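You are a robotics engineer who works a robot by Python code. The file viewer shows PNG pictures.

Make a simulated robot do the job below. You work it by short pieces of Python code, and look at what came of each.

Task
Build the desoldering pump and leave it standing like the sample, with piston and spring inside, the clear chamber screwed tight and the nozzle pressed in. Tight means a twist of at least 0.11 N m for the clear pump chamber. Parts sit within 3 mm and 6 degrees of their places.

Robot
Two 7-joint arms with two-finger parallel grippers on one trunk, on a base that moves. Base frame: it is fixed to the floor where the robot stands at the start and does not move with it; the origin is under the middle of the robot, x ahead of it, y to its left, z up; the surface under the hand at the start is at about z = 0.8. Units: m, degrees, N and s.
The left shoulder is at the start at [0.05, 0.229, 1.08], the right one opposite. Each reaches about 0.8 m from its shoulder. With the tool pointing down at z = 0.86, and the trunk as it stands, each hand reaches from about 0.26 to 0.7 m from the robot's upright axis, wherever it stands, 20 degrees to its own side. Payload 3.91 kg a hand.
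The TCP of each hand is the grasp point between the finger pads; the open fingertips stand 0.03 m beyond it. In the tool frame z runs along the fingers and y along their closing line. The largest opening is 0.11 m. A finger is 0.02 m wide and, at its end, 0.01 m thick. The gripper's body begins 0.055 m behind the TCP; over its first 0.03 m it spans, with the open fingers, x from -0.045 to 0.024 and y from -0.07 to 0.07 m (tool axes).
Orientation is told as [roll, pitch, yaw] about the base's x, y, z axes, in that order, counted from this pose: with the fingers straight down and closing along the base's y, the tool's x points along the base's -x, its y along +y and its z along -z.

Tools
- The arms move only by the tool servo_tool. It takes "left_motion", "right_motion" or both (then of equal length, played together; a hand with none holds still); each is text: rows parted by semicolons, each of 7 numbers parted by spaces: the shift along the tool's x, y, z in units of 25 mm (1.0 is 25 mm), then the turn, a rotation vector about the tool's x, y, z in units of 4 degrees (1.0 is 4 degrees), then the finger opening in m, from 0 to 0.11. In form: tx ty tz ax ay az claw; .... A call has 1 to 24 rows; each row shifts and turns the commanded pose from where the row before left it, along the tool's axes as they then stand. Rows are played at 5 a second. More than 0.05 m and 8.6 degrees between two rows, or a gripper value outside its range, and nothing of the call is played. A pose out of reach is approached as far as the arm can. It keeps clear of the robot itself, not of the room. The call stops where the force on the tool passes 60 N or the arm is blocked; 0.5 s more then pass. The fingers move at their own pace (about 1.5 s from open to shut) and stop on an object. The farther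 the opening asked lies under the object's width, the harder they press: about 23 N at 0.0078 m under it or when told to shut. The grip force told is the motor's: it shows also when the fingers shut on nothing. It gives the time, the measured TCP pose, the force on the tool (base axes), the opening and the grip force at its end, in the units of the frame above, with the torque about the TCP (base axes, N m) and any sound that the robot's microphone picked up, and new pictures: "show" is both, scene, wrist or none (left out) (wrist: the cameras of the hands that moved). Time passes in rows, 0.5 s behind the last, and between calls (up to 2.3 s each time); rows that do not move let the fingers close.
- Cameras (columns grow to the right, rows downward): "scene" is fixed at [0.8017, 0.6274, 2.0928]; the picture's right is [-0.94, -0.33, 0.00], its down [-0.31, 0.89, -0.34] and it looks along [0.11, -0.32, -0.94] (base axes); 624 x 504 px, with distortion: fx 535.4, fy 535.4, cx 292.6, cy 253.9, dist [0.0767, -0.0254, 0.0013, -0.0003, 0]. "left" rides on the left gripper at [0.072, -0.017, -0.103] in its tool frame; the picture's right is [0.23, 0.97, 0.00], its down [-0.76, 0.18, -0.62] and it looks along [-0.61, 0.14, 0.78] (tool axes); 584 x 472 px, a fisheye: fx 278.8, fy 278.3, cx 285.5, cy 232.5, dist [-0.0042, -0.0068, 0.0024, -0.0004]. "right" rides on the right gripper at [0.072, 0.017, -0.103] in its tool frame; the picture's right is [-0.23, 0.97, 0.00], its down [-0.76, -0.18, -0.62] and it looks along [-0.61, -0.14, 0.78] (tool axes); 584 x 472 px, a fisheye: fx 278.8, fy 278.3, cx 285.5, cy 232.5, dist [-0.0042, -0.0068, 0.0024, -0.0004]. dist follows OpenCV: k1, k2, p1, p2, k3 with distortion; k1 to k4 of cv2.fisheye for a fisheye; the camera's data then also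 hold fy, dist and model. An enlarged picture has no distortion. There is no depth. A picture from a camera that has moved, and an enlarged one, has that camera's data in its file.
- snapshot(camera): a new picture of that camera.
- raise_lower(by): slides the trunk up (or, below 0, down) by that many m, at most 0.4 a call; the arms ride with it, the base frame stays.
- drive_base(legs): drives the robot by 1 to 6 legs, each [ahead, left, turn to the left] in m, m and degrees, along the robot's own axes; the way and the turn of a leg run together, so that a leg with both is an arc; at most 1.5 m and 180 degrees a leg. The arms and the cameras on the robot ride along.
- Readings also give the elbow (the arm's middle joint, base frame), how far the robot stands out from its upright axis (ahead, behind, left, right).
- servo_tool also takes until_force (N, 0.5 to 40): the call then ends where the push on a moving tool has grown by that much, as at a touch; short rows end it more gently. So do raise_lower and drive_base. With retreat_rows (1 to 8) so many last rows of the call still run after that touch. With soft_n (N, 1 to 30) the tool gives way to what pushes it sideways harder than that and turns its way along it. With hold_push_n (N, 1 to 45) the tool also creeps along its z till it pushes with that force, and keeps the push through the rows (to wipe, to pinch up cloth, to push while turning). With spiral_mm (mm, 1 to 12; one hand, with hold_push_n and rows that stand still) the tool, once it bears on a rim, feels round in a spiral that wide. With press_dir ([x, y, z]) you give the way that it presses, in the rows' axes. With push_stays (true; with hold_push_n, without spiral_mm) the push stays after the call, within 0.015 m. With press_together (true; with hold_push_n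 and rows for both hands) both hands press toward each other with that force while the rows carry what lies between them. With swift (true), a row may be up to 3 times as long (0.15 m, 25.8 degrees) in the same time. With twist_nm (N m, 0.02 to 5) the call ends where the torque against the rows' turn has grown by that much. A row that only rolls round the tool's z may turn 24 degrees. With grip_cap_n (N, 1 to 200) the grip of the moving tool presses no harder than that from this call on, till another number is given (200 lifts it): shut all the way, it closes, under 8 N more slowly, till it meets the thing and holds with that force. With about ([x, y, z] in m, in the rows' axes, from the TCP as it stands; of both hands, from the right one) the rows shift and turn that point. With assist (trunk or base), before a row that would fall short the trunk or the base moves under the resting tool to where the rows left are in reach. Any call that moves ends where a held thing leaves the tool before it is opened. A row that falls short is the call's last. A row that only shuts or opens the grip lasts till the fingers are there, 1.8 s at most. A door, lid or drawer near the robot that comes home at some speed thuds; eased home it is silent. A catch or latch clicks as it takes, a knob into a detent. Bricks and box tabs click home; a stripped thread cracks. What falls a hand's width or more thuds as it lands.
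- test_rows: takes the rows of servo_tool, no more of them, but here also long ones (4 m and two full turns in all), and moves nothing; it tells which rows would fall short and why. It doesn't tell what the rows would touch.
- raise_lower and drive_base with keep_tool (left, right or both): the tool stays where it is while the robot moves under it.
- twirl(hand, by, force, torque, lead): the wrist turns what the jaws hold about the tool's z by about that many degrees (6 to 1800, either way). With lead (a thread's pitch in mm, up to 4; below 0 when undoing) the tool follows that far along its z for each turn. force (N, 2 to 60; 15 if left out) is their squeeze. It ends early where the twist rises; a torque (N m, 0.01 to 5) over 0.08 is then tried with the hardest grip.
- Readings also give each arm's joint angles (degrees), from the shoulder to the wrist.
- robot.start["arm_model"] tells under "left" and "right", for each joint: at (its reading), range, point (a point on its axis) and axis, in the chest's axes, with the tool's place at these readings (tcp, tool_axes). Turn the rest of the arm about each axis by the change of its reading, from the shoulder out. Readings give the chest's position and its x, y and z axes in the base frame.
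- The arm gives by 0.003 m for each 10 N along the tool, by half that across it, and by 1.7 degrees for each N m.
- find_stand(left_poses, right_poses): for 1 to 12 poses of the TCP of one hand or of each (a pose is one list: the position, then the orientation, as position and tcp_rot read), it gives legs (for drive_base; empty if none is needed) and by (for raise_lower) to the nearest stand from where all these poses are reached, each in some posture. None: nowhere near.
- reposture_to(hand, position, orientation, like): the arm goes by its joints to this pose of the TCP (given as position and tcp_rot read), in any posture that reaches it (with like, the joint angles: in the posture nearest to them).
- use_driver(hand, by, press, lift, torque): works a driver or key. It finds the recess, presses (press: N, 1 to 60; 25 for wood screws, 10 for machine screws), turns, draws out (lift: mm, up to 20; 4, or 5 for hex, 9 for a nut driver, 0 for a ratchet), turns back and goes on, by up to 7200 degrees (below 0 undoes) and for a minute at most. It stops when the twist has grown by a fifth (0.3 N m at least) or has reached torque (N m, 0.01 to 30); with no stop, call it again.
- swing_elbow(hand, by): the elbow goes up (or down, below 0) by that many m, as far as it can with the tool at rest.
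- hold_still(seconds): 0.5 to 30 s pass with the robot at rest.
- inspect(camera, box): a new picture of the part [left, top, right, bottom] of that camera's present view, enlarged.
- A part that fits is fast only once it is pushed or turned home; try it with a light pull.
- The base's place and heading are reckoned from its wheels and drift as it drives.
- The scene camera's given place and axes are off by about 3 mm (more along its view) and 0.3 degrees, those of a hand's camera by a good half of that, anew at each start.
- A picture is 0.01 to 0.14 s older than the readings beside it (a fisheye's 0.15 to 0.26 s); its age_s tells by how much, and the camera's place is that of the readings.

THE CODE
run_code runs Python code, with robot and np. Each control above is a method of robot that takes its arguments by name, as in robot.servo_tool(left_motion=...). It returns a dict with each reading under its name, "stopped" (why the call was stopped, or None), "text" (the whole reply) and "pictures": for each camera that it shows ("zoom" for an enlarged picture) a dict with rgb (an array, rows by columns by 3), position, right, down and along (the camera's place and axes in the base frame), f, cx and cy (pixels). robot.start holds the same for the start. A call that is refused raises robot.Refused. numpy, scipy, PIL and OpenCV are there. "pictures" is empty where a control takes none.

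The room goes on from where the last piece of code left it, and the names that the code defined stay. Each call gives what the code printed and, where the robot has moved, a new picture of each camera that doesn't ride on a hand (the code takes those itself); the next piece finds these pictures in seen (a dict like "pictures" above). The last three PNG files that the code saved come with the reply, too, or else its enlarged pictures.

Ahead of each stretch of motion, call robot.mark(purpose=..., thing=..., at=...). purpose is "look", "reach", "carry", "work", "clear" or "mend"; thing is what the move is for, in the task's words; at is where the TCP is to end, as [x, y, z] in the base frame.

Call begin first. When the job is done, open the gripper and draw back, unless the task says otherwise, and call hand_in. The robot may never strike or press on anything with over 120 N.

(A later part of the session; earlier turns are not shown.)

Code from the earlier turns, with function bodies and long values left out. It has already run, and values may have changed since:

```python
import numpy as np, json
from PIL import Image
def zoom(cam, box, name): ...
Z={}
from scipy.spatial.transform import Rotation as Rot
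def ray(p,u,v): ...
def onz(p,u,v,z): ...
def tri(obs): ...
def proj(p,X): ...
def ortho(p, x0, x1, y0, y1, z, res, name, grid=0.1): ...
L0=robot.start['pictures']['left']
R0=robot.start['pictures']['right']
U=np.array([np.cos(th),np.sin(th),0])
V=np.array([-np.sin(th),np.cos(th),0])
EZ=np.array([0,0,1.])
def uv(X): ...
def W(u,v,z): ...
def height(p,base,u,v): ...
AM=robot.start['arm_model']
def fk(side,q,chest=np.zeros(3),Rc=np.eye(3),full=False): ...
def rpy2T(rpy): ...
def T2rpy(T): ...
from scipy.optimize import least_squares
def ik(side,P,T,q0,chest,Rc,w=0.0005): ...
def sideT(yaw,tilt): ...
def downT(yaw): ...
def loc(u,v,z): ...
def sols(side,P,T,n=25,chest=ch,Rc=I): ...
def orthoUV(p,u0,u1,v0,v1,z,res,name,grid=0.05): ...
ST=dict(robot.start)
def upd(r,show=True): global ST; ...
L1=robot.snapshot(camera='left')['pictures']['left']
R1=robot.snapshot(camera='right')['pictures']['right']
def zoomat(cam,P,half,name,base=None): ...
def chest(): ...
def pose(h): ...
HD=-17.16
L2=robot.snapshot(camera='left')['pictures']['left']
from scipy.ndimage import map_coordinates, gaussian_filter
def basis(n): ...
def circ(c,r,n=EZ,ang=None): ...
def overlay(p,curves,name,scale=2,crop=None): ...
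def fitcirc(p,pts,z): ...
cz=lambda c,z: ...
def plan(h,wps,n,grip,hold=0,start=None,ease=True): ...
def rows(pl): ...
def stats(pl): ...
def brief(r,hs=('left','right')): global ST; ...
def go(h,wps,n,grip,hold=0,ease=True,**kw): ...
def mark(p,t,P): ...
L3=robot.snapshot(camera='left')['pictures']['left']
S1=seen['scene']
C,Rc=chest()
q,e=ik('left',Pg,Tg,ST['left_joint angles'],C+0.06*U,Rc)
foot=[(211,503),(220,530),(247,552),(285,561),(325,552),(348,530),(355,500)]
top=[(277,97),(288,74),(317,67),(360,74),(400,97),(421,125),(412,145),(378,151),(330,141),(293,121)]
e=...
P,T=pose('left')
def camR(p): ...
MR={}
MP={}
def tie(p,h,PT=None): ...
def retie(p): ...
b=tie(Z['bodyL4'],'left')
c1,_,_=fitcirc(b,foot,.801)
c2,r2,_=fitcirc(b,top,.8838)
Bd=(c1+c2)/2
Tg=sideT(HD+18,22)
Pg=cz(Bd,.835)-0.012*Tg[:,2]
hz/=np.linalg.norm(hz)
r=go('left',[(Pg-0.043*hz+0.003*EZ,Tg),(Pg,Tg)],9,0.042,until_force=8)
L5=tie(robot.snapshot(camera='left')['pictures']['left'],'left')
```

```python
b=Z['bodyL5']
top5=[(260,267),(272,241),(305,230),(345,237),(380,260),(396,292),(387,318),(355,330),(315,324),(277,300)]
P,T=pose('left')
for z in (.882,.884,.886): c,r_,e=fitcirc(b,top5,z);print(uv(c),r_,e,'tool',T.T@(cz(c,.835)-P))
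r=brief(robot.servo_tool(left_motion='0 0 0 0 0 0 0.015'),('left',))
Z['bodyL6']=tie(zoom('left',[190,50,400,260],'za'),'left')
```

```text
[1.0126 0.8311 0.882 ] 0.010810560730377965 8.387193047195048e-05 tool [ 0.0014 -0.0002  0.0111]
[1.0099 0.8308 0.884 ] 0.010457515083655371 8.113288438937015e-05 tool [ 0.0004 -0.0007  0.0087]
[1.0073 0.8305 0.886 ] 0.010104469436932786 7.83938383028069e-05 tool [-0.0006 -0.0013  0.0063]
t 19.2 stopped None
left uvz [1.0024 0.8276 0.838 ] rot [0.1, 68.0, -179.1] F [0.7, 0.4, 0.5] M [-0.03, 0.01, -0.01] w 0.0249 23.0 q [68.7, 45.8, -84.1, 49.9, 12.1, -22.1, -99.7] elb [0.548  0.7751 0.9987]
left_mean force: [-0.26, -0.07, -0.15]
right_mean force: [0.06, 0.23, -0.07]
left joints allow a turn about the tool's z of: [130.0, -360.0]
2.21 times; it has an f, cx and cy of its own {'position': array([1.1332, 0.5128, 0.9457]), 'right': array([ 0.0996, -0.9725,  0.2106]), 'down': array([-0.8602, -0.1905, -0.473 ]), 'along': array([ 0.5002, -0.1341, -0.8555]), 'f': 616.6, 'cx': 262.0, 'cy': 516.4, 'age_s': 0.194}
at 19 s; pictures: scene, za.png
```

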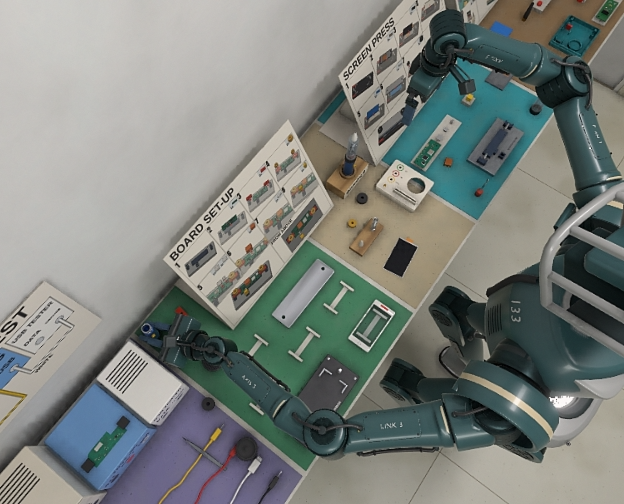

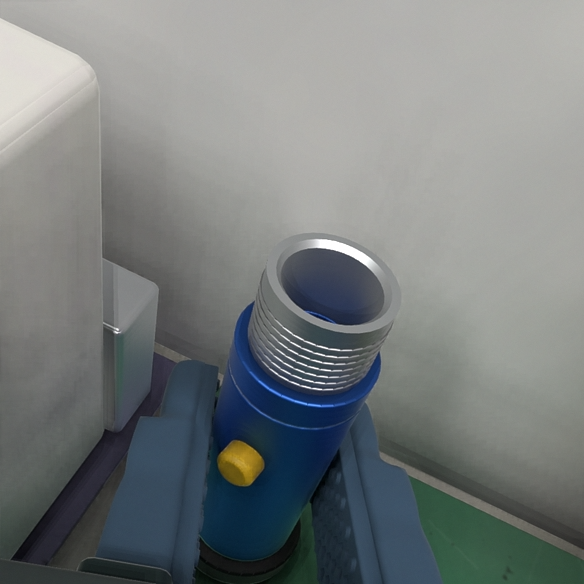

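```python
P,T=pose('left');Pgrip,Tgrip=P.copy(),T.copy()
C,Rc=chest()
Tw=sideT(HD-62,22);Aw=W(.622,.195,0)
Pw=cz(Aw,.838)-0.009*np.array([*Tw[:2,2],0])/np.cos(np.radians(22))
wps=[(P+0.012*EZ-0.002*hz,T),(P+0.045*EZ-0.05*hz,T),(W(.82,.755,.905),sideT(HD+8,22)),(W(.68,.56,.915),sideT(HD-22,22)),(W(.625,.33,.895),sideT(HD-52,22)),(Pw+0.018*EZ,Tw)]
pl=plan('left',wps,24,0.015);print(stats(pl))
print(robot.test_rows(left_motion=rows(pl))['text'])
q=np.array(ST['left_joint angles'])
for p,t,g in pl[1][2::3]:
    q,e=ik('left',p,t,q,C,Rc);print(uv(p),np.round(q),round(e,3),uv(fk('left',q,C,Rc,True)[2][3]))
```

```text
max step 0.044 m 5.2 deg
left hand would fall short: row 13, 14, 15 (row 13: joint 4 at its end (1 is at the shoulder); short by 0.037 m and 5.0 degrees; another posture of the arm reaches the last pose; with assist the robot looks for a place from which the rows are in reach)
[0.9475 0.8096 0.8851] [  70.   60.  -84.   77.   13.  -35. -100.] 0.0 [0.4954 0.829  1.0237]
[0.8501 0.7699 0.9022] [ 68.  77. -84. 106.   9. -40. -95.] 0.0 [0.4165 0.8688 1.0474]
[0.76   0.7032 0.9101] [ 65.  89. -86. 128.   1. -37. -92.] 0.0 [0.3543 0.8818 1.0712]
[0.6942 0.5912 0.9147] [ 63.  88. -88. 143.  -4. -39. -94.] 0.0 [0.3593 0.8812 1.0668]
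[0.6519 0.4782 0.9116] [   8.   61.  -32.  144.   18.  -40. -139.] 0.238 [0.3708 0.8383 0.9247]
[0.6297 0.3648 0.8997] [  16.   37.  -46.  144.   16.  -56. -155.] 0.017 [0.4144 0.7456 0.8361]
[0.6196 0.2696 0.8801] [  21.   22.  -58.  133.   14.  -56. -161.] 0.0 [0.447  0.671  0.8095]
[0.6178 0.2029 0.856 ] [  24.   13.  -63.  121.   13.  -52. -164.] 0.0 [0.4614 0.6221 0.8027]
at 19 s; pictures: scene
```

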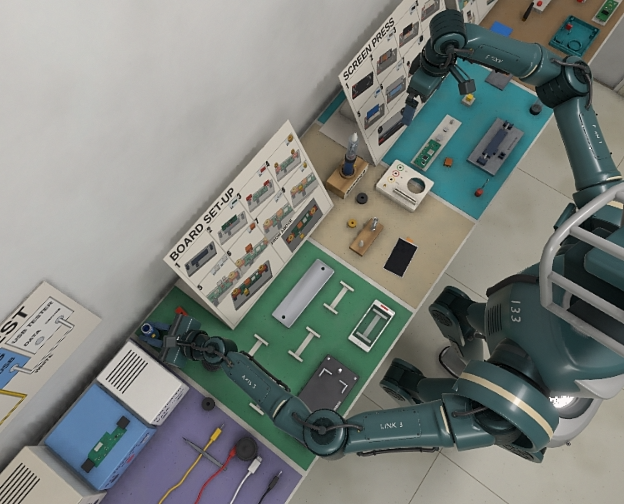

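```python
wps=[(P+0.012*EZ-0.002*hz,T),(P+0.045*EZ-0.05*hz,T),(W(.84,.755,.905),sideT(HD+6,22)),(W(.755,.58,.915),sideT(HD-32,22)),(W(.655,.37,.905),sideT(HD-58,22)),(Pw+0.018*EZ,Tw)]
pl=plan('left',wps,24,0.015);print(stats(pl))
print(robot.test_rows(left_motion=rows(pl))['text'])
q=np.array(ST['left_joint angles'])
for p,t,g in pl[1][1::2]:
    q,e=ik('left',p,t,q,C,Rc);pts=fk('left',q,C,Rc,True)[2];print(uv(p),np.round(q),round(e,3),uv(pts[3]),uv(pts[5]))
for nm,P_,yaws in [('piston',W(.57,.033,.895),(0,-20)),('pist up',W(.57,.033,1.04),(0,-20)),('work',W(.622,.195,.95),(0,25)),('work up',W(.622,.195,1.06),(0,25)),('spring',W(.736,.288,.89),(25,)),('noz',W(.736,.342,.85),(25,)),('cham',W(.575,-.287,.88),(-30,-50)),('cham up',W(.575,-.287,1.0),(-30,-50))]:
    for yaw in yaws:
        q,e=ik('right',P_,downT(HD+yaw),AM['right']['at'],C,Rc);print(nm,yaw,np.round(q),round(e,3),uv(fk('right',q,C,Rc,True)[2][3]))
```

```text
max step 0.041 m 7.2 deg
every row is in reach
[0.9763 0.8192 0.8735] [  71.   54.  -84.   66.   14.  -30. -101.] 0.0 [0.5202 0.8095 1.0167] [0.8087 0.7649 0.9447]
[0.921  0.7991 0.8921] [ 70.  65. -84.  86.  13. -36. -99.] 0.0 [0.4718 0.8442 1.0311] [0.7506 0.7544 0.9633]
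[0.8597 0.7677 0.9026] [ 68.  76. -84. 104.  10. -37. -97.] 0.0 [0.4219 0.867  1.0463] [0.6854 0.7416 0.9738]
[0.8136 0.7272 0.9084] [ 67.  83. -85. 115.   8. -31. -98.] 0.0 [0.3855 0.8772 1.0595] [0.6376 0.734  0.9796]
[0.7853 0.6631 0.9129] [  68.   85.  -86.  122.   11.  -23. -105.] 0.0 [0.3785 0.8786 1.0625] [0.6159 0.7114 0.9841]
[0.7592 0.5891 0.915 ] [  71.   82.  -90.  126.   18.  -18. -117.] 0.0 [0.3928 0.8757 1.0593] [0.6069 0.6776 0.9862]
[0.7231 0.518  0.9139] [  71.   77.  -91.  133.   17.  -20. -119.] 0.0 [0.4162 0.8692 1.0505] [0.5884 0.6315 0.9851]
[0.6864 0.4462 0.9105] [  70.   69.  -92.  137.   15.  -25. -120.] 0.0 [0.4558 0.8523 1.033 ] [0.571  0.5794 0.9817]
[0.6569 0.3755 0.9054] [  69.   56.  -93.  138.   14.  -30. -121.] 0.0 [0.5075 0.8176 1.0108] [0.5619 0.5238 0.9766]
[0.6374 0.3076 0.8925] [  64.   41.  -92.  135.    8.  -40. -118.] 0.0 [0.553  0.76   0.9728] [0.5482 0.4595 0.9637]
[0.625  0.2476 0.8725] [  61.   29.  -93.  128.    4.  -46. -118.] 0.0 [0.576  0.7002 0.94  ] [0.5396 0.4017 0.9437]
[0.6178 0.2029 0.856 ] [  58.   20.  -94.  121.    1.  -47. -118.] 0.0 [0.5833 0.6552 0.9205] [0.5351 0.3585 0.9272]
piston 0 [  92.   84.  -90.  138.  -89.   91. -128.] 0.0 [ 0.3714 -0.1928  1.0809]
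piston -20 [  92.   84.  -90.  138.  -89.   91. -108.] 0.0 [ 0.3714 -0.1928  1.0809]
pist up 0 [ 108.   78.  -75.  129.  -65.  112. -124.] 0.0 [ 0.4011 -0.1852  1.1104]
pist up -20 [ 109.   78.  -76.  129.  -65.  112. -104.] 0.0 [ 0.4005 -0.1853  1.1113]
work 0 [ 94.  45. -82. 126. -81.  97. -99.] 0.0 [ 0.5537 -0.0949  1.0981]
work 25 [  93.   45.  -80.  126.  -82.   98. -124.] 0.0 [ 0.5544 -0.0944  1.0942]
work up 0 [ 109.   42.  -77.  117.  -65.  106. -101.] 0.0 [ 0.5504 -0.0831  1.1609]
work up 25 [ 106.   42.  -74.  117.  -66.  108. -125.] 0.0 [ 0.5554 -0.0811  1.1512]
spring 25 [  87.   22.  -85.   94.  -93.   93. -134.] 0.0 [0.6176 0.0121 1.0632]
noz 25 [  83.   13.  -88.   87.  -97.   90. -132.] 0.0 [0.6286 0.0611 1.0429]
cham -30 [  95.  100.  -95.   86.  -91.   89. -164.] 0.0 [ 0.289  -0.1942  1.0751]
cham -50 [  95.  100.  -95.   86.  -91.   89. -144.] 0.0 [ 0.289  -0.1942  1.075 ]
cham up -30 [ 103.   96.  -81.   82.  -94.  112. -165.] 0.0 [ 0.3103 -0.196   1.0801]
cham up -50 [ 103.   96.  -81.   82.  -95.  112. -145.] 0.0 [ 0.3103 -0.196   1.0801]
at 19 s; pictures: scene
```

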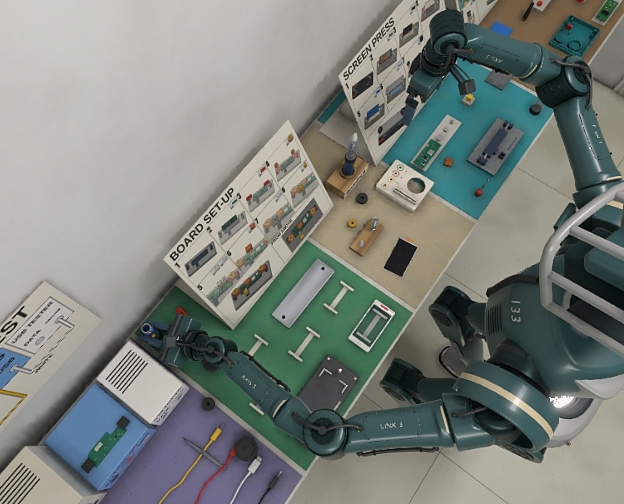

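```python
wps[-1]=(Pw+0.03*EZ,Tw)
mark('carry','pump body',Pw)
r=go('left',wps,24,0.015)
L7=tie(robot.snapshot(camera='left')['pictures']['left'],'left');Image.fromarray(L7['rgb']).save('l.png')
Z['bodyL7']=tie(zoom('left',[190,50,400,260],'za'),'left')
```

```text
max step 0.040 m 7.1 deg
t 24.5 stopped None
left uvz [0.6161 0.2044 0.8691] rot [0.1, 67.8, 101.2] F [-0.2, 0.0, -1.0] M [0.03, -0.02, -0.01] w 0.0249 23.2 q [59.5, 19.5, -93.0, 123.0, 3.6, -49.1, -118.1] elb [0.5898 0.6535 0.9263]
left joints allow a turn about the tool's z of: [150.0, -140.0]
2.21 times; it has an f, cx and cy of its own {'position': array([0.6526, 0.0832, 0.977 ]), 'right': array([-0.9389, -0.2718,  0.2111]), 'down': array([-0.3413,  0.8147, -0.4688]), 'along': array([-0.0446, -0.5122, -0.8577]), 'f': 616.6, 'cx': 262.0, 'cy': 516.4, 'age_s': 0.22}
at 24 s; pictures: scene, l.png, za.png
```

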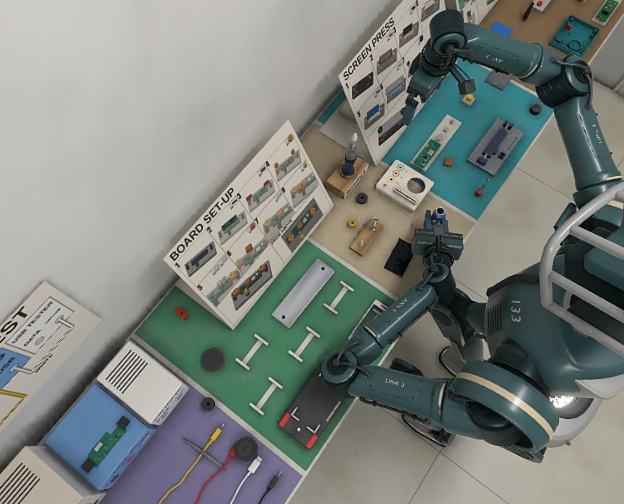

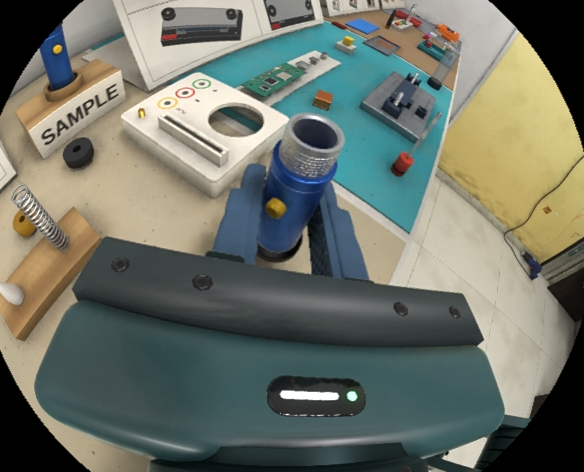

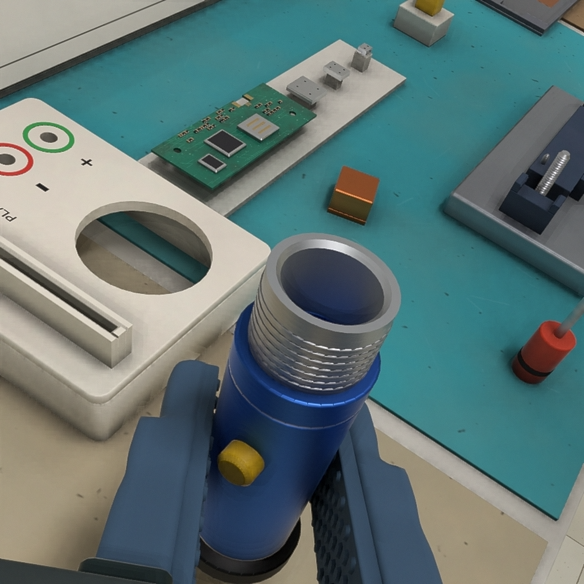

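```python
def shift(h,d,steps,grip,hold=0,**kw):
    """pure translation d (base frame), split by the fractions in steps"""
    P,T=pose(h);v=T.T@np.array(d,float)/.025
    steps=np.ones(steps)/steps if np.isscalar(steps) else np.array(steps,float)/np.sum(steps)
    R=['%.4f %.4f %.4f 0 0 0 %.4f'%(*(v*s),grip) for s in steps]+['0 0 0 0 0 0 %.4f'%grip]*hold
    return brief(robot.servo_tool(**{h+'_motion':';'.join(R)},**kw),(h,))
r=shift('left',[0,0,-.034],[5,5,5,5,4,3,2,1.5,1.5,1,1],0.015,until_force=3)
L8=tie(robot.snapshot(camera='left')['pictures']['left'],'left');Image.fromarray(L8['rgb']).save('l.png')
Z['bodyL8']=tie(zoom('left',[190,50,400,260],'za'),'left')
Z['pistL8']=tie(zoomat('left',W(.572,.033,.84),45,'zb',L8),'left')
```

```text
t 27.1 stopped stopped in row 10 (left hand): the force on the tool changed by as much as was asked; the commanded pose now lies on the row's line, as far along as the tool got
left uvz [0.6167 0.2026 0.8394] rot [0.0, 67.8, 101.1] F [0.6, -1.2, 1.0] M [0.0, 0.0, -0.01] w 0.0249 23.2 q [55.5, 19.8, -94.6, 119.7, -1.6, -45.6, -117.3] elb [0.5742 0.6563 0.9116]
left joints allow a turn about the tool's z of: [140.0, -140.0]
stopped in row 10 (left hand): the force on the tool changed by as much as was asked; the commanded pose now lies on the row's line, as far along as the tool got
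2.21 times; it has an f, cx and cy of its own {'position': array([0.6528, 0.0834, 0.9456]), 'right': array([-0.9388, -0.2721,  0.211 ]), 'down': array([-0.3416,  0.8137, -0.4704]), 'along': array([-0.0437, -0.5138, -0.8568]), 'f': 616.6, 'cx': 262.0, 'cy': 516.4, 'age_s': 0.224}
zb 3.68 times; (584, 584, 3) expected at [233.9282 338.0078]
at 27 s; pictures: scene, l.png, za.png, zb.png
```

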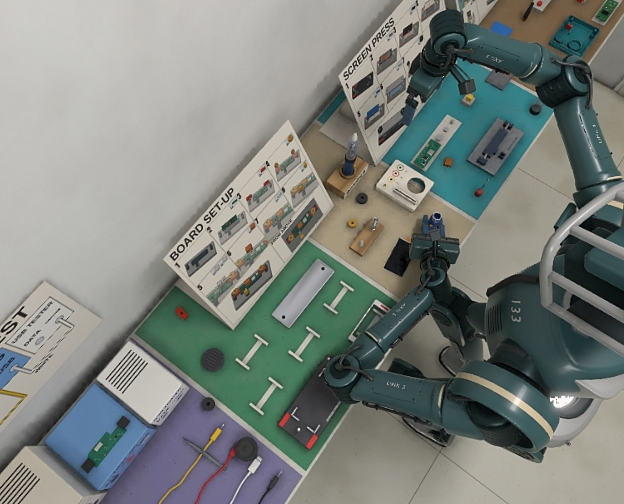

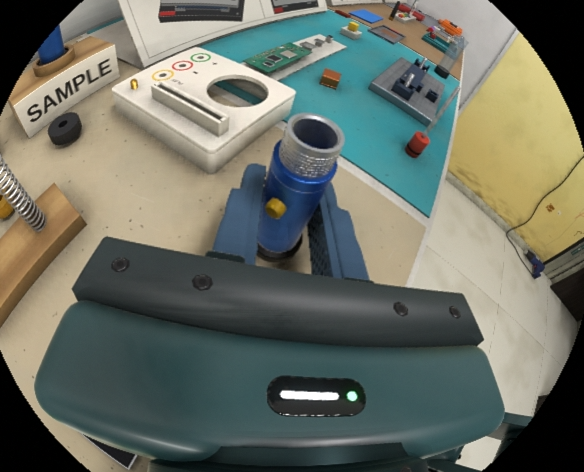

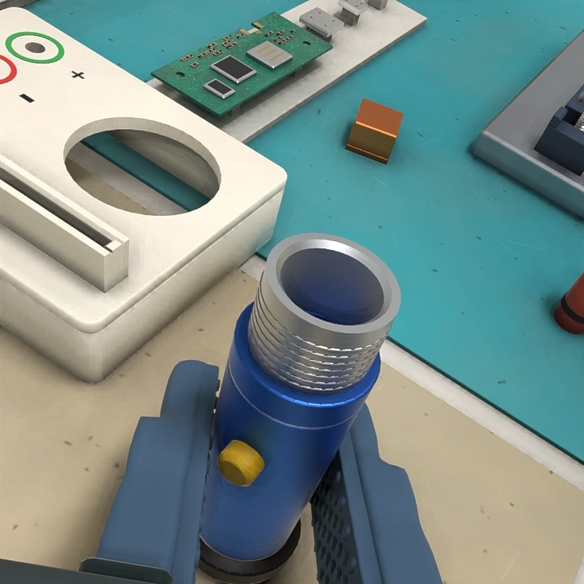

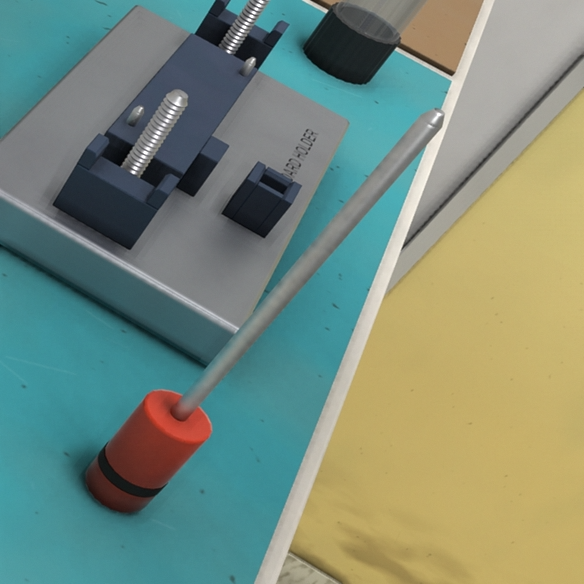

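```python
p=Z['pistL8']
c,r_,e=fitcirc(p,[(144,403),(152,393),(166,390),(200,408),(211,424),(207,441),(192,445),(160,431)],.822);print(uv(c),r_,e)
c2,r2,e=fitcirc(p,[(86,478),(90,495),(105,509),(125,514),(140,508)],.80);print(uv(c2),r2,e, height(p,c2,436,116))
Pp=(c+c2)/2
Tr=downT(HD)
mark('reach','piston',cz(Pp,.893))
P,T=pose('right')
pl=plan('right',[(cz(Pp+0.04*U+.008*V,1.0),Tr),(cz(Pp,.935),Tr)],12,lambda s:0.11-0.08*min(1,s*1.3))
print(robot.test_rows(right_motion=rows(pl))['text'])
r=brief(robot.servo_tool(right_motion=rows(pl)))
R9=tie(robot.snapshot(camera='right')['pictures']['right'],'right');Image.fromarray(R9['rgb']).save('r.png')
Z['pistR9']=tie(zoom('right',[225,100,365,240],'za'),'right')
Z['pistL9']=tie(zoom('left',[385,30,515,160],'zb'),'left')
```

```text
[0.5709 0.0348 0.822 ] 0.008205273027675956 0.0003430525444747812
[0.571  0.0345 0.8   ] 0.007064683509786284 0.00023773151844708792 (np.float64(0.8832714758542727), np.float64(0.00012775871081977796))
every row is in reach
t 29.9 stopped None
left uvz [0.6167 0.2027 0.8394] rot [0.0, 67.8, 101.1] F [-0.7, 0.1, -0.3] M [-0.03, 0.03, 0.0] w 0.0249 23.2 q [55.6, 19.7, -94.6, 119.7, -1.6, -45.7, -117.4] elb [0.5742 0.6563 0.9116]
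right uvz [0.5717 0.036  0.9368] rot [0.0, 0.2, -17.1] F [0.2, -0.4, 0.9] M [0.03, -0.04, 0.01] w 0.0299 0.0 q [104.9, 82.9, -94.4, 136.4, -81.1, 95.9, -126.8] elb [ 0.3783 -0.1924  1.0923]
right joints allow a turn about the tool's z of: [300.0, -40.0]
3.74 times; it has an f, cx and cy of its own {'position': array([ 0.4933, -0.0988,  1.0396]), 'right': array([0.5027, 0.8644, 0.0006]), 'down': array([ 0.6775, -0.3944,  0.6208]), 'along': array([ 0.5369, -0.3117, -0.784 ]), 'f': 1041.8, 'cx': 250.4, 'cy': 554.9, 'age_s': 0.216}
1.85 times; it has an f, cx and cy of its own {'position': array([0.6528, 0.0834, 0.9456]), 'right': array([-0.9389, -0.272 ,  0.211 ]), 'down': array([-0.3414,  0.8141, -0.4698]), 'along': array([-0.044 , -0.5132, -0.8571]), 'f': 514.8, 'cx': -197.0, 'cy': 708.8, 'age_s': 0.195}
at 30 s; pictures: scene, r.png, za.png, zb.png
```

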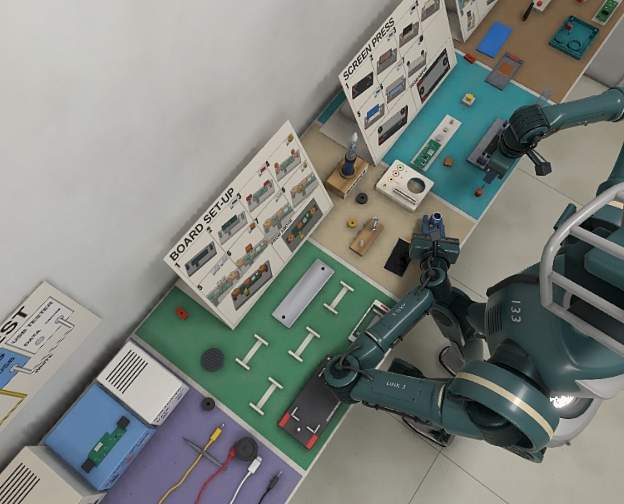

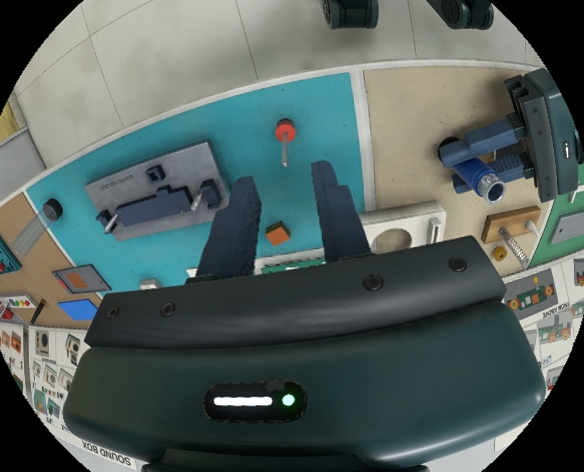

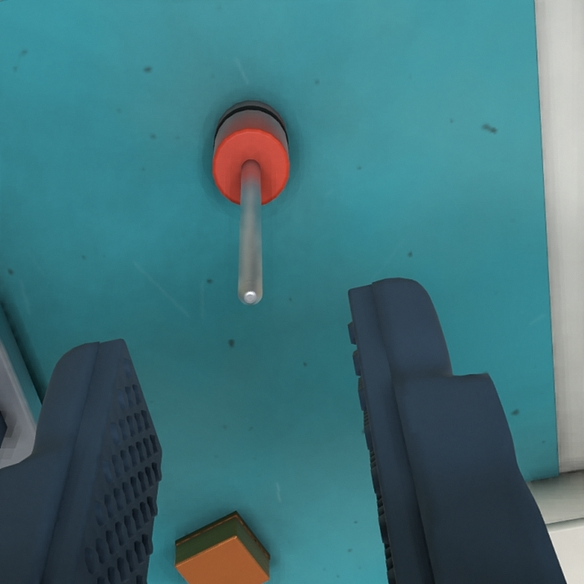

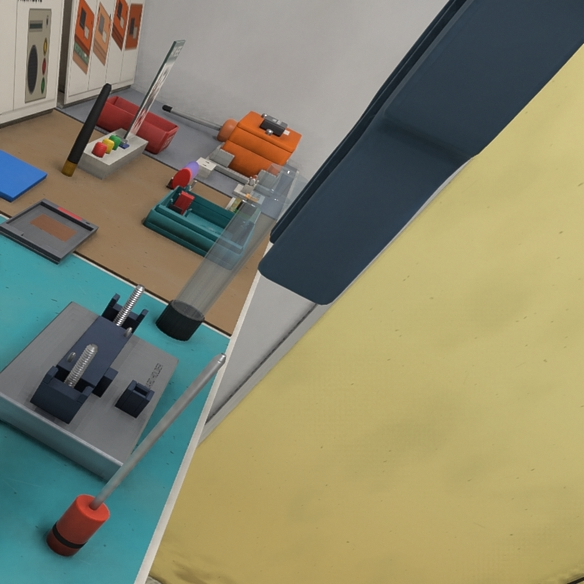

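```python
def toolcam(p,h):
    q=dict(p);R=MR[h];q.update(position=MP[h].copy(),right=R[:,0],down=R[:,1],along=R[:,2]);return q
tc=toolcam(Z['pistR9'],'right')
for nm,a in [('L near',(123,339)),('R near',(349,290)),('L far',(162,462))]: print(nm,onz(tc,*a,.03))
a=Z['pistR9'];b=Z['pistL9'];b8=Z['pistL8']
P,T=pose('right')
X,e=tri([(a,250,297),(b8,437,113)]);print('tip',uv(X),e,T.T@(X-P))
X2,e=tri([(a,251,166),(b8,178,417)]);print('top',uv(X2),e,T.T@(X2-P))
c,r_,e=fitcirc(a,[(213,167),(222,140),(250,128),(278,139),(290,166),(280,192),(222,192)],X2[2]);print(uv(c),r_,e)
# right fingertip seen by the left camera
for a_ in [(259,268),(326,305)]:
    o,d=ray(b,*a_);o=T.T@(o-P);d=T.T@d;print('finger outer corner',o+d*(0.025-o[1])/d[1])
Z['fR9']=tie(zoom('right',[235,160,295,220],'za'),'right')
Z['bodyR9']=tie(zoom('right',[440,135,520,215],'zb'),'right')
```

```text
L near [ 0.0104 -0.0157  0.03  ]
R near [0.0105 0.0164 0.03  ]
L far [-0.0106 -0.0161  0.03  ]
tip [0.5705 0.0363 0.8836] [0.0011, 0.0011] [0.001  0.0003 0.0532]
top [0.5699 0.0365 0.8223] [0.0013, 0.0013] [0.0014 0.0005 0.1145]
[0.5688 0.0368 0.8223] 0.007912071161519178 0.00013926258201649167
finger outer corner [-0.0105  0.025   0.028 ]
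finger outer corner [0.0088 0.025  0.0285]
7.81 times; it has an f, cx and cy of its own {'position': array([ 0.4933, -0.0988,  1.0396]), 'right': array([0.5027, 0.8644, 0.0006]), 'down': array([ 0.6775, -0.3944,  0.6208]), 'along': array([ 0.5369, -0.3117, -0.784 ]), 'f': 2178.6, 'cx': 458.3, 'cy': 635.0, 'age_s': 0.216}
3.58 times; it has an f, cx and cy of its own {'position': array([ 0.4933, -0.0988,  1.0396]), 'right': array([0.5027, 0.8644, 0.0006]), 'down': array([ 0.6775, -0.3944,  0.6208]), 'along': array([ 0.5369, -0.3117, -0.784 ]), 'f': 998.2, 'cx': -620.4, 'cy': 577.7, 'age_s': 0.216}
at 30 s; pictures: za.png, zb.png
```

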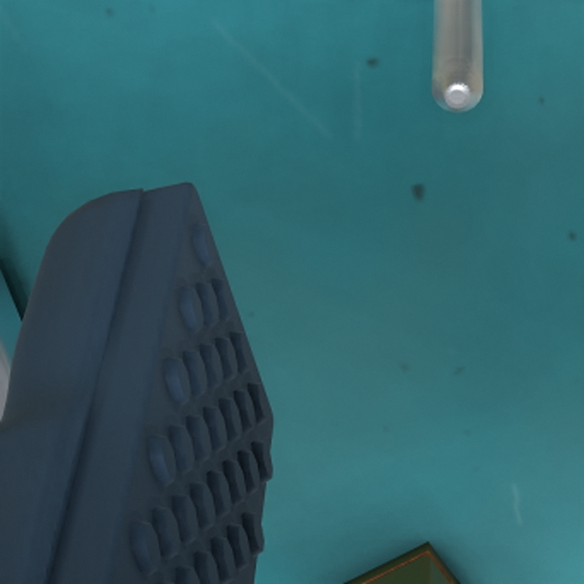

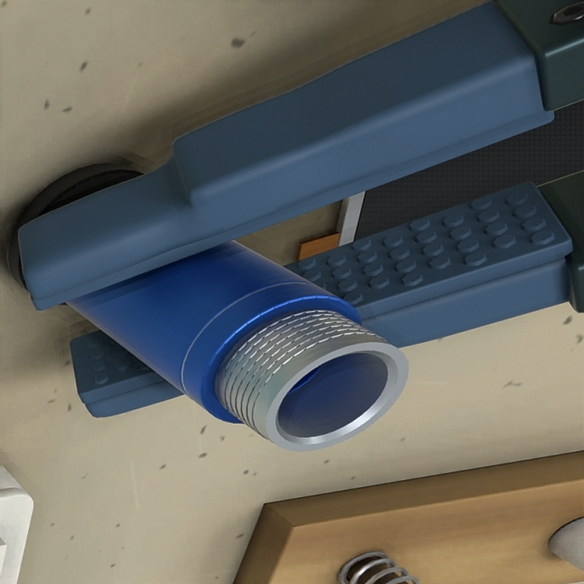

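```python
print(uv(onz(Z['pistR9'],250,297,.8830)))
Pp=W(.5697,.0365,.888)
mark('reach','piston',Pp)
r=go('right',[(Pp,Tr)],6,0.018)
Z['pistR10']=tie(zoom('right',[225,110,365,250],'za'),'right')
Z['pistL10']=tie(zoom('left',[390,65,490,165],'zb'),'left')
```

```text
[0.5696 0.0365 0.883 ]
max step 0.010 m 0.0 deg
t 31.4 stopped None
right uvz [0.5716 0.0349 0.8877] rot [-0.1, 0.3, -17.1] F [-0.5, -0.2, 0.1] M [-0.02, 0.01, -0.01] w 0.0179 0.0 q [97.8, 83.9, -98.7, 137.4, -90.0, 88.9, -127.2] elb [ 0.3742 -0.1936  1.0836]
right joints allow a turn about the tool's z of: [300.0, -40.0]
3.80 times; it has an f, cx and cy of its own {'position': array([ 0.4908, -0.0979,  0.9904]), 'right': array([ 0.5042,  0.8636, -0.0022]), 'down': array([ 0.677 , -0.3937,  0.6218]), 'along': array([ 0.5361, -0.315 , -0.7831]), 'f': 1058.6, 'cx': 250.3, 'cy': 514.9, 'age_s': 0.202}
3.02 times; it has an f, cx and cy of its own {'position': array([0.6528, 0.0833, 0.9456]), 'right': array([-0.9389, -0.2719,  0.211 ]), 'down': array([-0.3414,  0.8142, -0.4697]), 'along': array([-0.0441, -0.5131, -0.8572]), 'f': 841.9, 'cx': -338.7, 'cy': 780.0, 'age_s': 0.214}
at 31 s; pictures: scene, za.png, zb.png
```

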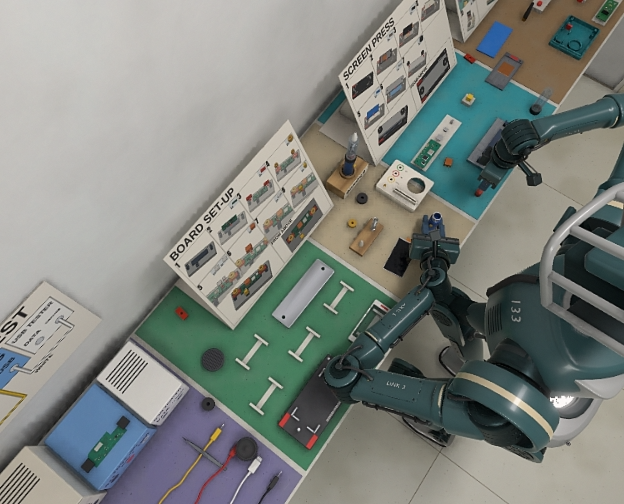

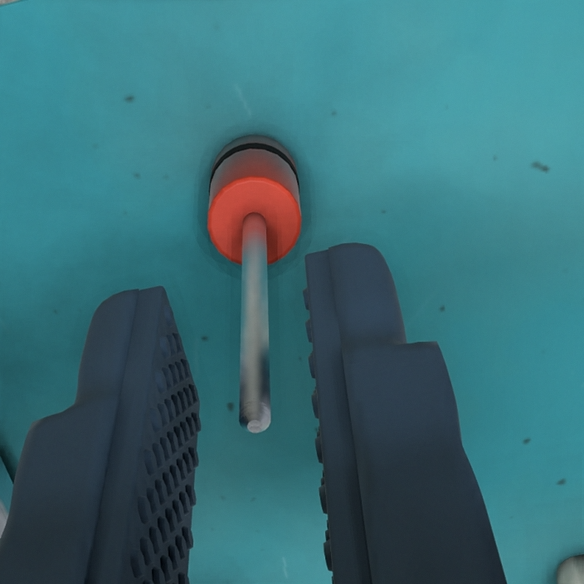

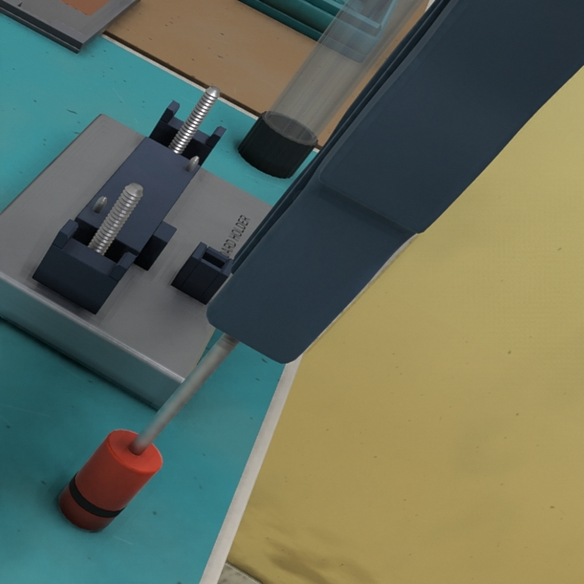

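```python
tc=toolcam(Z['pistR10'],'right')
print('tip',onz(tc,256,421,.8877-.883))
print('top',fitcirc(tc,[(208,222),(218,191),(254,176),(288,190),(301,220),(290,250),(222,252)],.8877-.8223))
for nm,a in [('L near',(163,286)),('R near',(306,254))]: print(nm,onz(tc,*a,.03))
C,Rc=chest();p_,t_=fk('right',ST['right_joint angles'],C,Rc);print(uv(p_),uv(C))
```

```text
tip [0.0024 0.0015 0.0047]
top (array([0.002 , 0.0013, 0.0654]), np.float64(0.0077804040700592235), np.float64(0.00015547942194391214))
L near [ 0.0105 -0.0096  0.03  ]
R near [0.0107 0.0104 0.03  ]
[0.5706 0.0357 0.8878] [0.2774 0.3452 1.0802]
at 31 s; pictures: none, as the robot has not moved
```

```python
r=brief(robot.servo_tool(right_motion='0.06 0.04 0 0 0 0 0.018;0 0 0 0 0 0 0.014;0 0 0 0 0 0 0.0'),('right',))
Z['pistR11']=tie(zoom('right',[225,110,365,250],'za'),'right')
Z['pistL11']=tie(zoom('left',[390,65,490,165],'zb'),'left')
```

```text
t 32.5 stopped None
right uvz [0.5696 0.0362 0.8866] rot [0.0, 0.2, -17.1] F [-0.4, 0.4, -0.2] M [-0.05, -0.02, -0.02] w 0.0028 22.7 q [97.6, 83.8, -98.7, 137.8, -90.2, 88.7, -126.7] elb [ 0.3742 -0.1936  1.0836]
left_mean force: [-0.22, 0.39, 0.11]
right_mean force: [0.27, -0.13, -0.05]
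right joints allow a turn about the tool's z of: [290.0, -40.0]
3.80 times; it has an f, cx and cy of its own {'position': array([ 0.4901, -0.0953,  0.9906]), 'right': array([0.5036, 0.8639, 0.    ]), 'down': array([ 0.6761, -0.394 ,  0.6227]), 'along': array([ 0.5379, -0.3136, -0.7825]), 'f': 1058.6, 'cx': 250.3, 'cy': 514.9, 'age_s': 0.203}
3.02 times; it has an f, cx and cy of its own {'position': array([0.6528, 0.0833, 0.9456]), 'right': array([-0.9389, -0.272 ,  0.211 ]), 'down': array([-0.3414,  0.8141, -0.4698]), 'along': array([-0.044 , -0.5132, -0.8571]), 'f': 841.9, 'cx': -338.7, 'cy': 780.0, 'age_s': 0.216}
at 33 s; pictures: scene, za.png, zb.png
```

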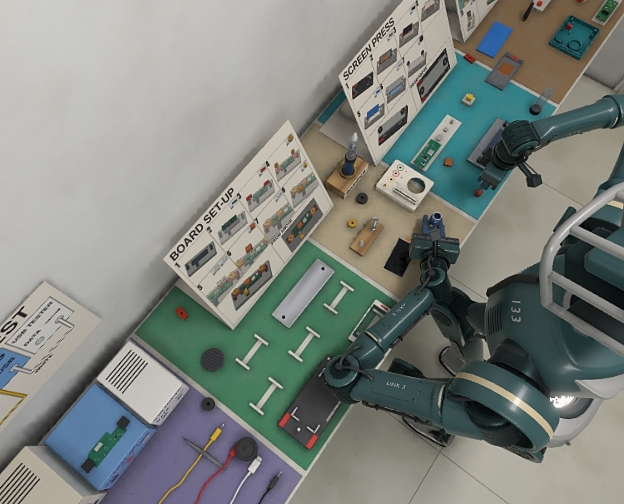

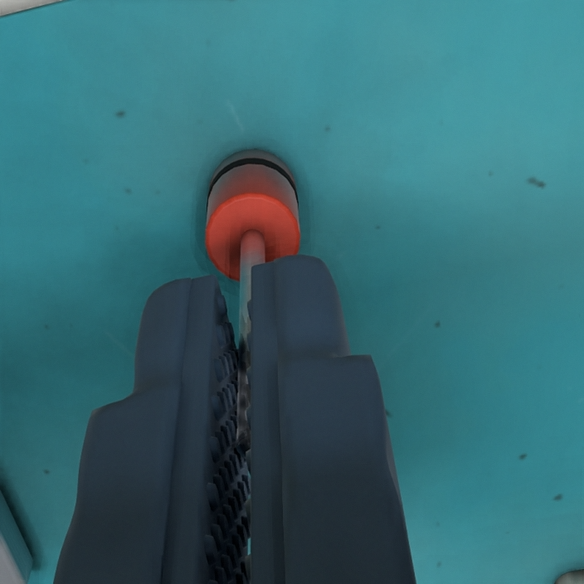

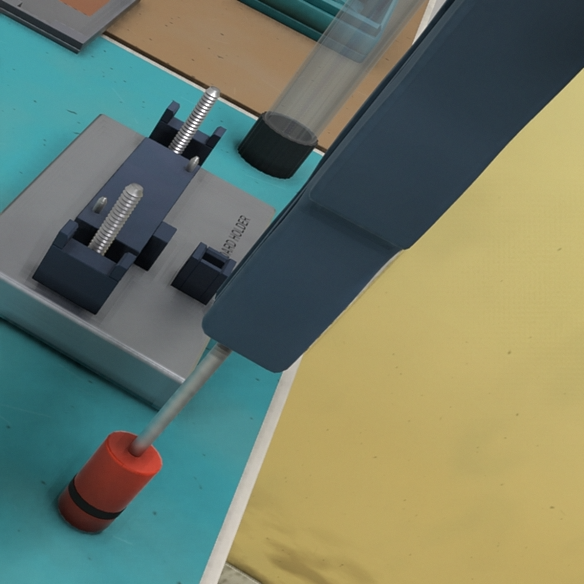

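```python
def refine_circle(p,c,r,n=EZ,ang=None,win=4,sign=0,sig=0.8):
    """edge points near the projected circle"""
    g=gaussian_filter(p['rgb'].astype(float),(sig,sig,0))
    ang=np.linspace(0,2*np.pi,72,endpoint=False) if ang is None else ang
    q=proj(p,circ(c,r,n,ang));q2=proj(p,circ(c,r,n,ang+1e-3));t=q2-q;t/=np.linalg.norm(t,axis=1)[:,None];nn=np.stack([t[:,1],-t[:,0]],1)
    s=np.arange(-win,win+.01,.25);out=[]
    for a,b in zip(q,nn):
        pts=a+s[:,None]*b
        v=np.stack([map_coordinates(g[...,k],[pts[:,1],pts[:,0]],order=1,mode='nearest') for k in range(3)],1)
        d=np.linalg.norm(np.gradient(v,axis=0),axis=1);i=d.argmax()
        if 0<i<len(s)-1 and d[i]>0.8: out.append(pts[i])
    return np.array(out)
def fitcirc_r(p,pts,z):
    X=np.array([onz(p,u,v,z) for u,v in pts])[:,:2]
    s=least_squares(lambda a:np.linalg.norm(X-a[:2],axis=1)-a[2],[*X.mean(0),.01],loss='soft_l1',f_scale=.0001)
    return np.array([s.x[0],s.x[1],z]),s.x[2],np.median(np.abs(s.fun)),len(pts)
def autoc(p,pts,z,win=4):
    c,r_,_=fitcirc(p,pts,z)
    for w in (win,2.5): c,r_,e,n=fitcirc_r(p,refine_circle(p,c,r_,win=w),z)
    return c,r_,e,n
topL=[(265,270),(277,244),(310,233),(350,240),(385,263),(401,295),(392,321),(360,333),(320,327),(282,303)]
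topR=[(266,424),(280,385),(320,352),(370,342),(403,356),(408,382),(385,418),(345,443),(300,451),(274,442)]
for z in (.882,.884,.886):
    a=autoc(Z['bodyL8'],topL,z);b=autoc(Z['bodyR9'],topR,z);print(z,uv(a[0]),a[1:],uv(b[0]),b[1:])
```

```text
0.882 [0.6217 0.1911 0.882 ] (np.float64(0.010984963792130204), np.float64(1.6640865425054593e-05), 71) [0.6203 0.198  0.882 ] (np.float64(0.01080439788752185), np.float64(1.4344661774657978e-05), 72)
0.884 [0.621  0.1936 0.884 ] (np.float64(0.01063609169485402), np.float64(1.6144960129865424e-05), 71) [0.6188 0.1962 0.884 ] (np.float64(0.010667742497755128), np.float64(1.4138501822706998e-05), 72)
0.886 [0.6203 0.1961 0.886 ] (np.float64(0.010287223952554195), np.float64(1.5646489402457164e-05), 71) [0.6172 0.1944 0.886 ] (np.float64(0.010531087525445708), np.float64(1.393220663358126e-05), 72)
at 33 s; pictures: none, as the robot has not moved
```

```python
P,T=pose('right');Ax=W(.6197,.195,0)
mark('carry','piston',cz(Ax,.95))
pl=plan('right',[(P+0.03*EZ+.002*V,Tr),(W(.588,.09,.975),Tr),(W(.613,.17,.992),Tr),(cz(Ax,.978),Tr)],13,0.0);print(stats(pl))
t=robot.test_rows(right_motion=rows(pl))['text'];print(t)
if 'every row' in t:
    r=brief(robot.servo_tool(right_motion=rows(pl)))
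    Z['pistR12']=tie(zoom('right',[245,100,325,180],'za'),'right')
    Z['pistL12']=tie(zoom('left',[260,20,400,160],'zb'),'left')
```

```text
max step 0.023 m 0.1 deg
every row is in reach
t 35.6 stopped None
left uvz [0.6167 0.2027 0.8394] rot [0.0, 67.8, 101.1] F [0.0, 0.4, 0.8] M [-0.02, 0.0, 0.02] w 0.0249 23.0 q [55.3, 19.8, -94.7, 119.5, -1.8, -45.5, -117.3] elb [0.5756 0.6566 0.9109]
right uvz [0.6168 0.1956 0.9771] rot [-0.1, -0.4, -17.1] F [-0.1, -0.3, 0.2] M [-0.01, 0.05, 0.01] w 0.0028 23.0 q [109.3, 45.4, -93.0, 125.7, -73.0, 91.0, -100.6] elb [ 0.5421 -0.0969  1.159 ]
right joints allow a turn about the tool's z of: [300.0, -70.0]
6.35 times; it has an f, cx and cy of its own {'position': array([0.582 , 0.0434, 1.0816]), 'right': array([ 0.5039,  0.8638, -0.0015]), 'down': array([ 0.673 , -0.3915,  0.6275]), 'along': array([ 0.5415, -0.3172, -0.7786]), 'f': 1771.5, 'cx': 295.6, 'cy': 922.1, 'age_s': 0.192}
2.68 times; it has an f, cx and cy of its own {'position': array([0.6528, 0.0834, 0.9456]), 'right': array([-0.9388, -0.2724,  0.2107]), 'down': array([-0.3416,  0.8139, -0.4699]), 'along': array([-0.0435, -0.5132, -0.8571]), 'f': 747.6, 'cx': 124.1, 'cy': 783.9, 'age_s': 0.204}
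at 36 s; pictures: scene, za.png, zb.png
```

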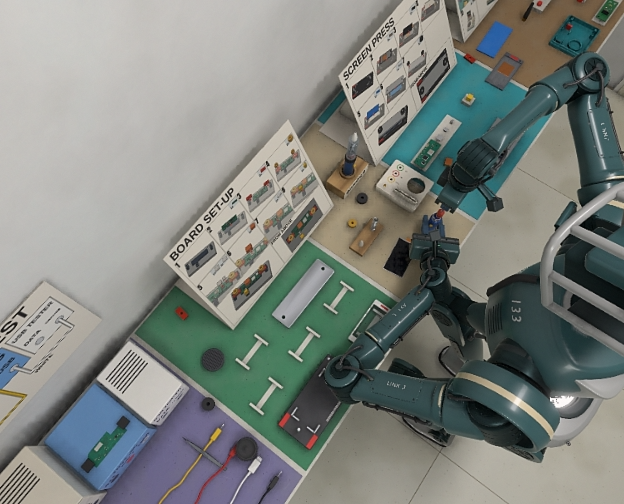

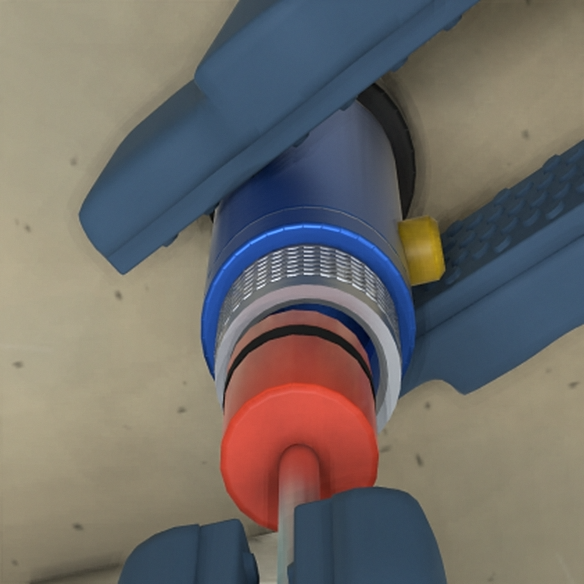

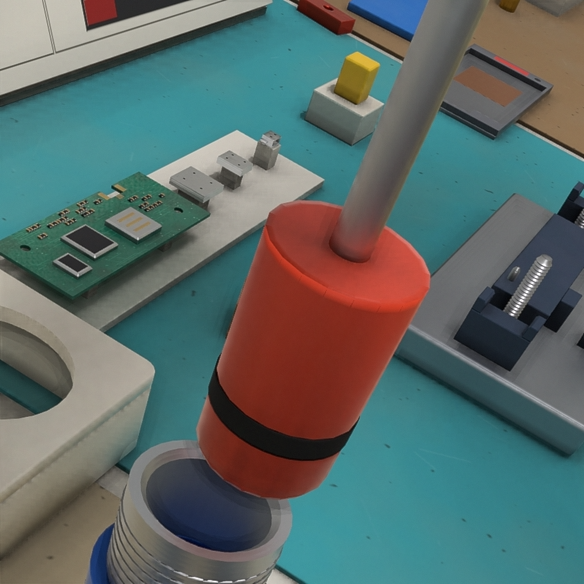

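```python
def lat(p,c,ref):
    """sideways direction n of camera p at ref, and offset of circle centre c along n (scaled to ref's range)"""
    d=(ref-p['position'])[:2];D=np.linalg.norm(d);d/=D;n=np.array([-d[1],d[0]]);e=(c-p['position'])[:2]
    return n,D*(e@n)/(e@d)
def combine(items):
    A=np.array([i[0] for i in items]);b=np.array([i[1] for i in items]);x=np.linalg.lstsq(A,b,rcond=None)[0];return np.array([*x,0])
a=Z['pistR12'];b=Z['pistL12']
NL=autoc(Z['bodyL8'],topL,.8848)[0]
nR=autoc(a,[(216,375),(228,325),(262,294),(305,284),(350,294),(385,325),(401,375),(392,415)],.8848,3);print('neck R',uv(nR[0]),nR[1:])
pR=autoc(a,[(221,455),(235,412),(265,389),(298,383),(335,391),(366,417),(378,455),(235,500)],.9125,3);print('pist R',uv(pR[0]),pR[1:])
pL=autoc(b,[(268,222),(280,206),(310,201),(390,230),(422,260),(430,288),(412,308),(375,309),(320,290),(283,258)],.9125,3);print('pist L',uv(pL[0]),pL[1:])
pLb=fitcirc(b,[(198,440),(207,463),(232,485),(265,497),(300,495),(322,481)],.8905);print('pist L bottom',uv(pLb[0]),pLb[1:])
off=combine([lat(a,pR[0],nR[0]),lat(b,pL[0],NL)]);print('top',uv(off),lat(a,pR[0],nR[0]),lat(b,pL[0],NL),lat(b,pLb[0],NL))
overlay(a,[circ(nR[0],nR[1]),circ(pR[0],pR[1]),circ(cz(pR[0],.8905),pR[1])],'o',2,(180,250,430,550))
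overlay(b,[circ(NL,.0105),circ(pL[0],pL[1]),circ(cz(pL[0],.8905),pL[1])],'o2',2,(90,170,460,584))
```

```text
neck R [0.6206 0.1962 0.8848] (np.float64(0.010565083486163309), np.float64(2.3198151181407986e-05), 53)
pist R [0.6179 0.1958 0.9125] (np.float64(0.00798438847730603), np.float64(3.509884031859152e-05), 55)
pist L [0.6182 0.19   0.9125] (np.float64(0.008706481484990916), np.float64(0.0001739255675906196), 44)
pist L bottom [0.6184 0.1902 0.8905] (np.float64(0.007948156067170151), np.float64(0.0002134639350386998))
top [-0.0036 -0.0003  0.    ] (array([0.4896, 0.872 ]), np.float64(-0.0009973697603466083)) (array([ 0.9997, -0.0257]), np.float64(-0.003490131704079637)) (array([ 0.9997, -0.0257]), np.float64(-0.003339922448454968))
at 36 s; pictures: o.png, o2.png
```

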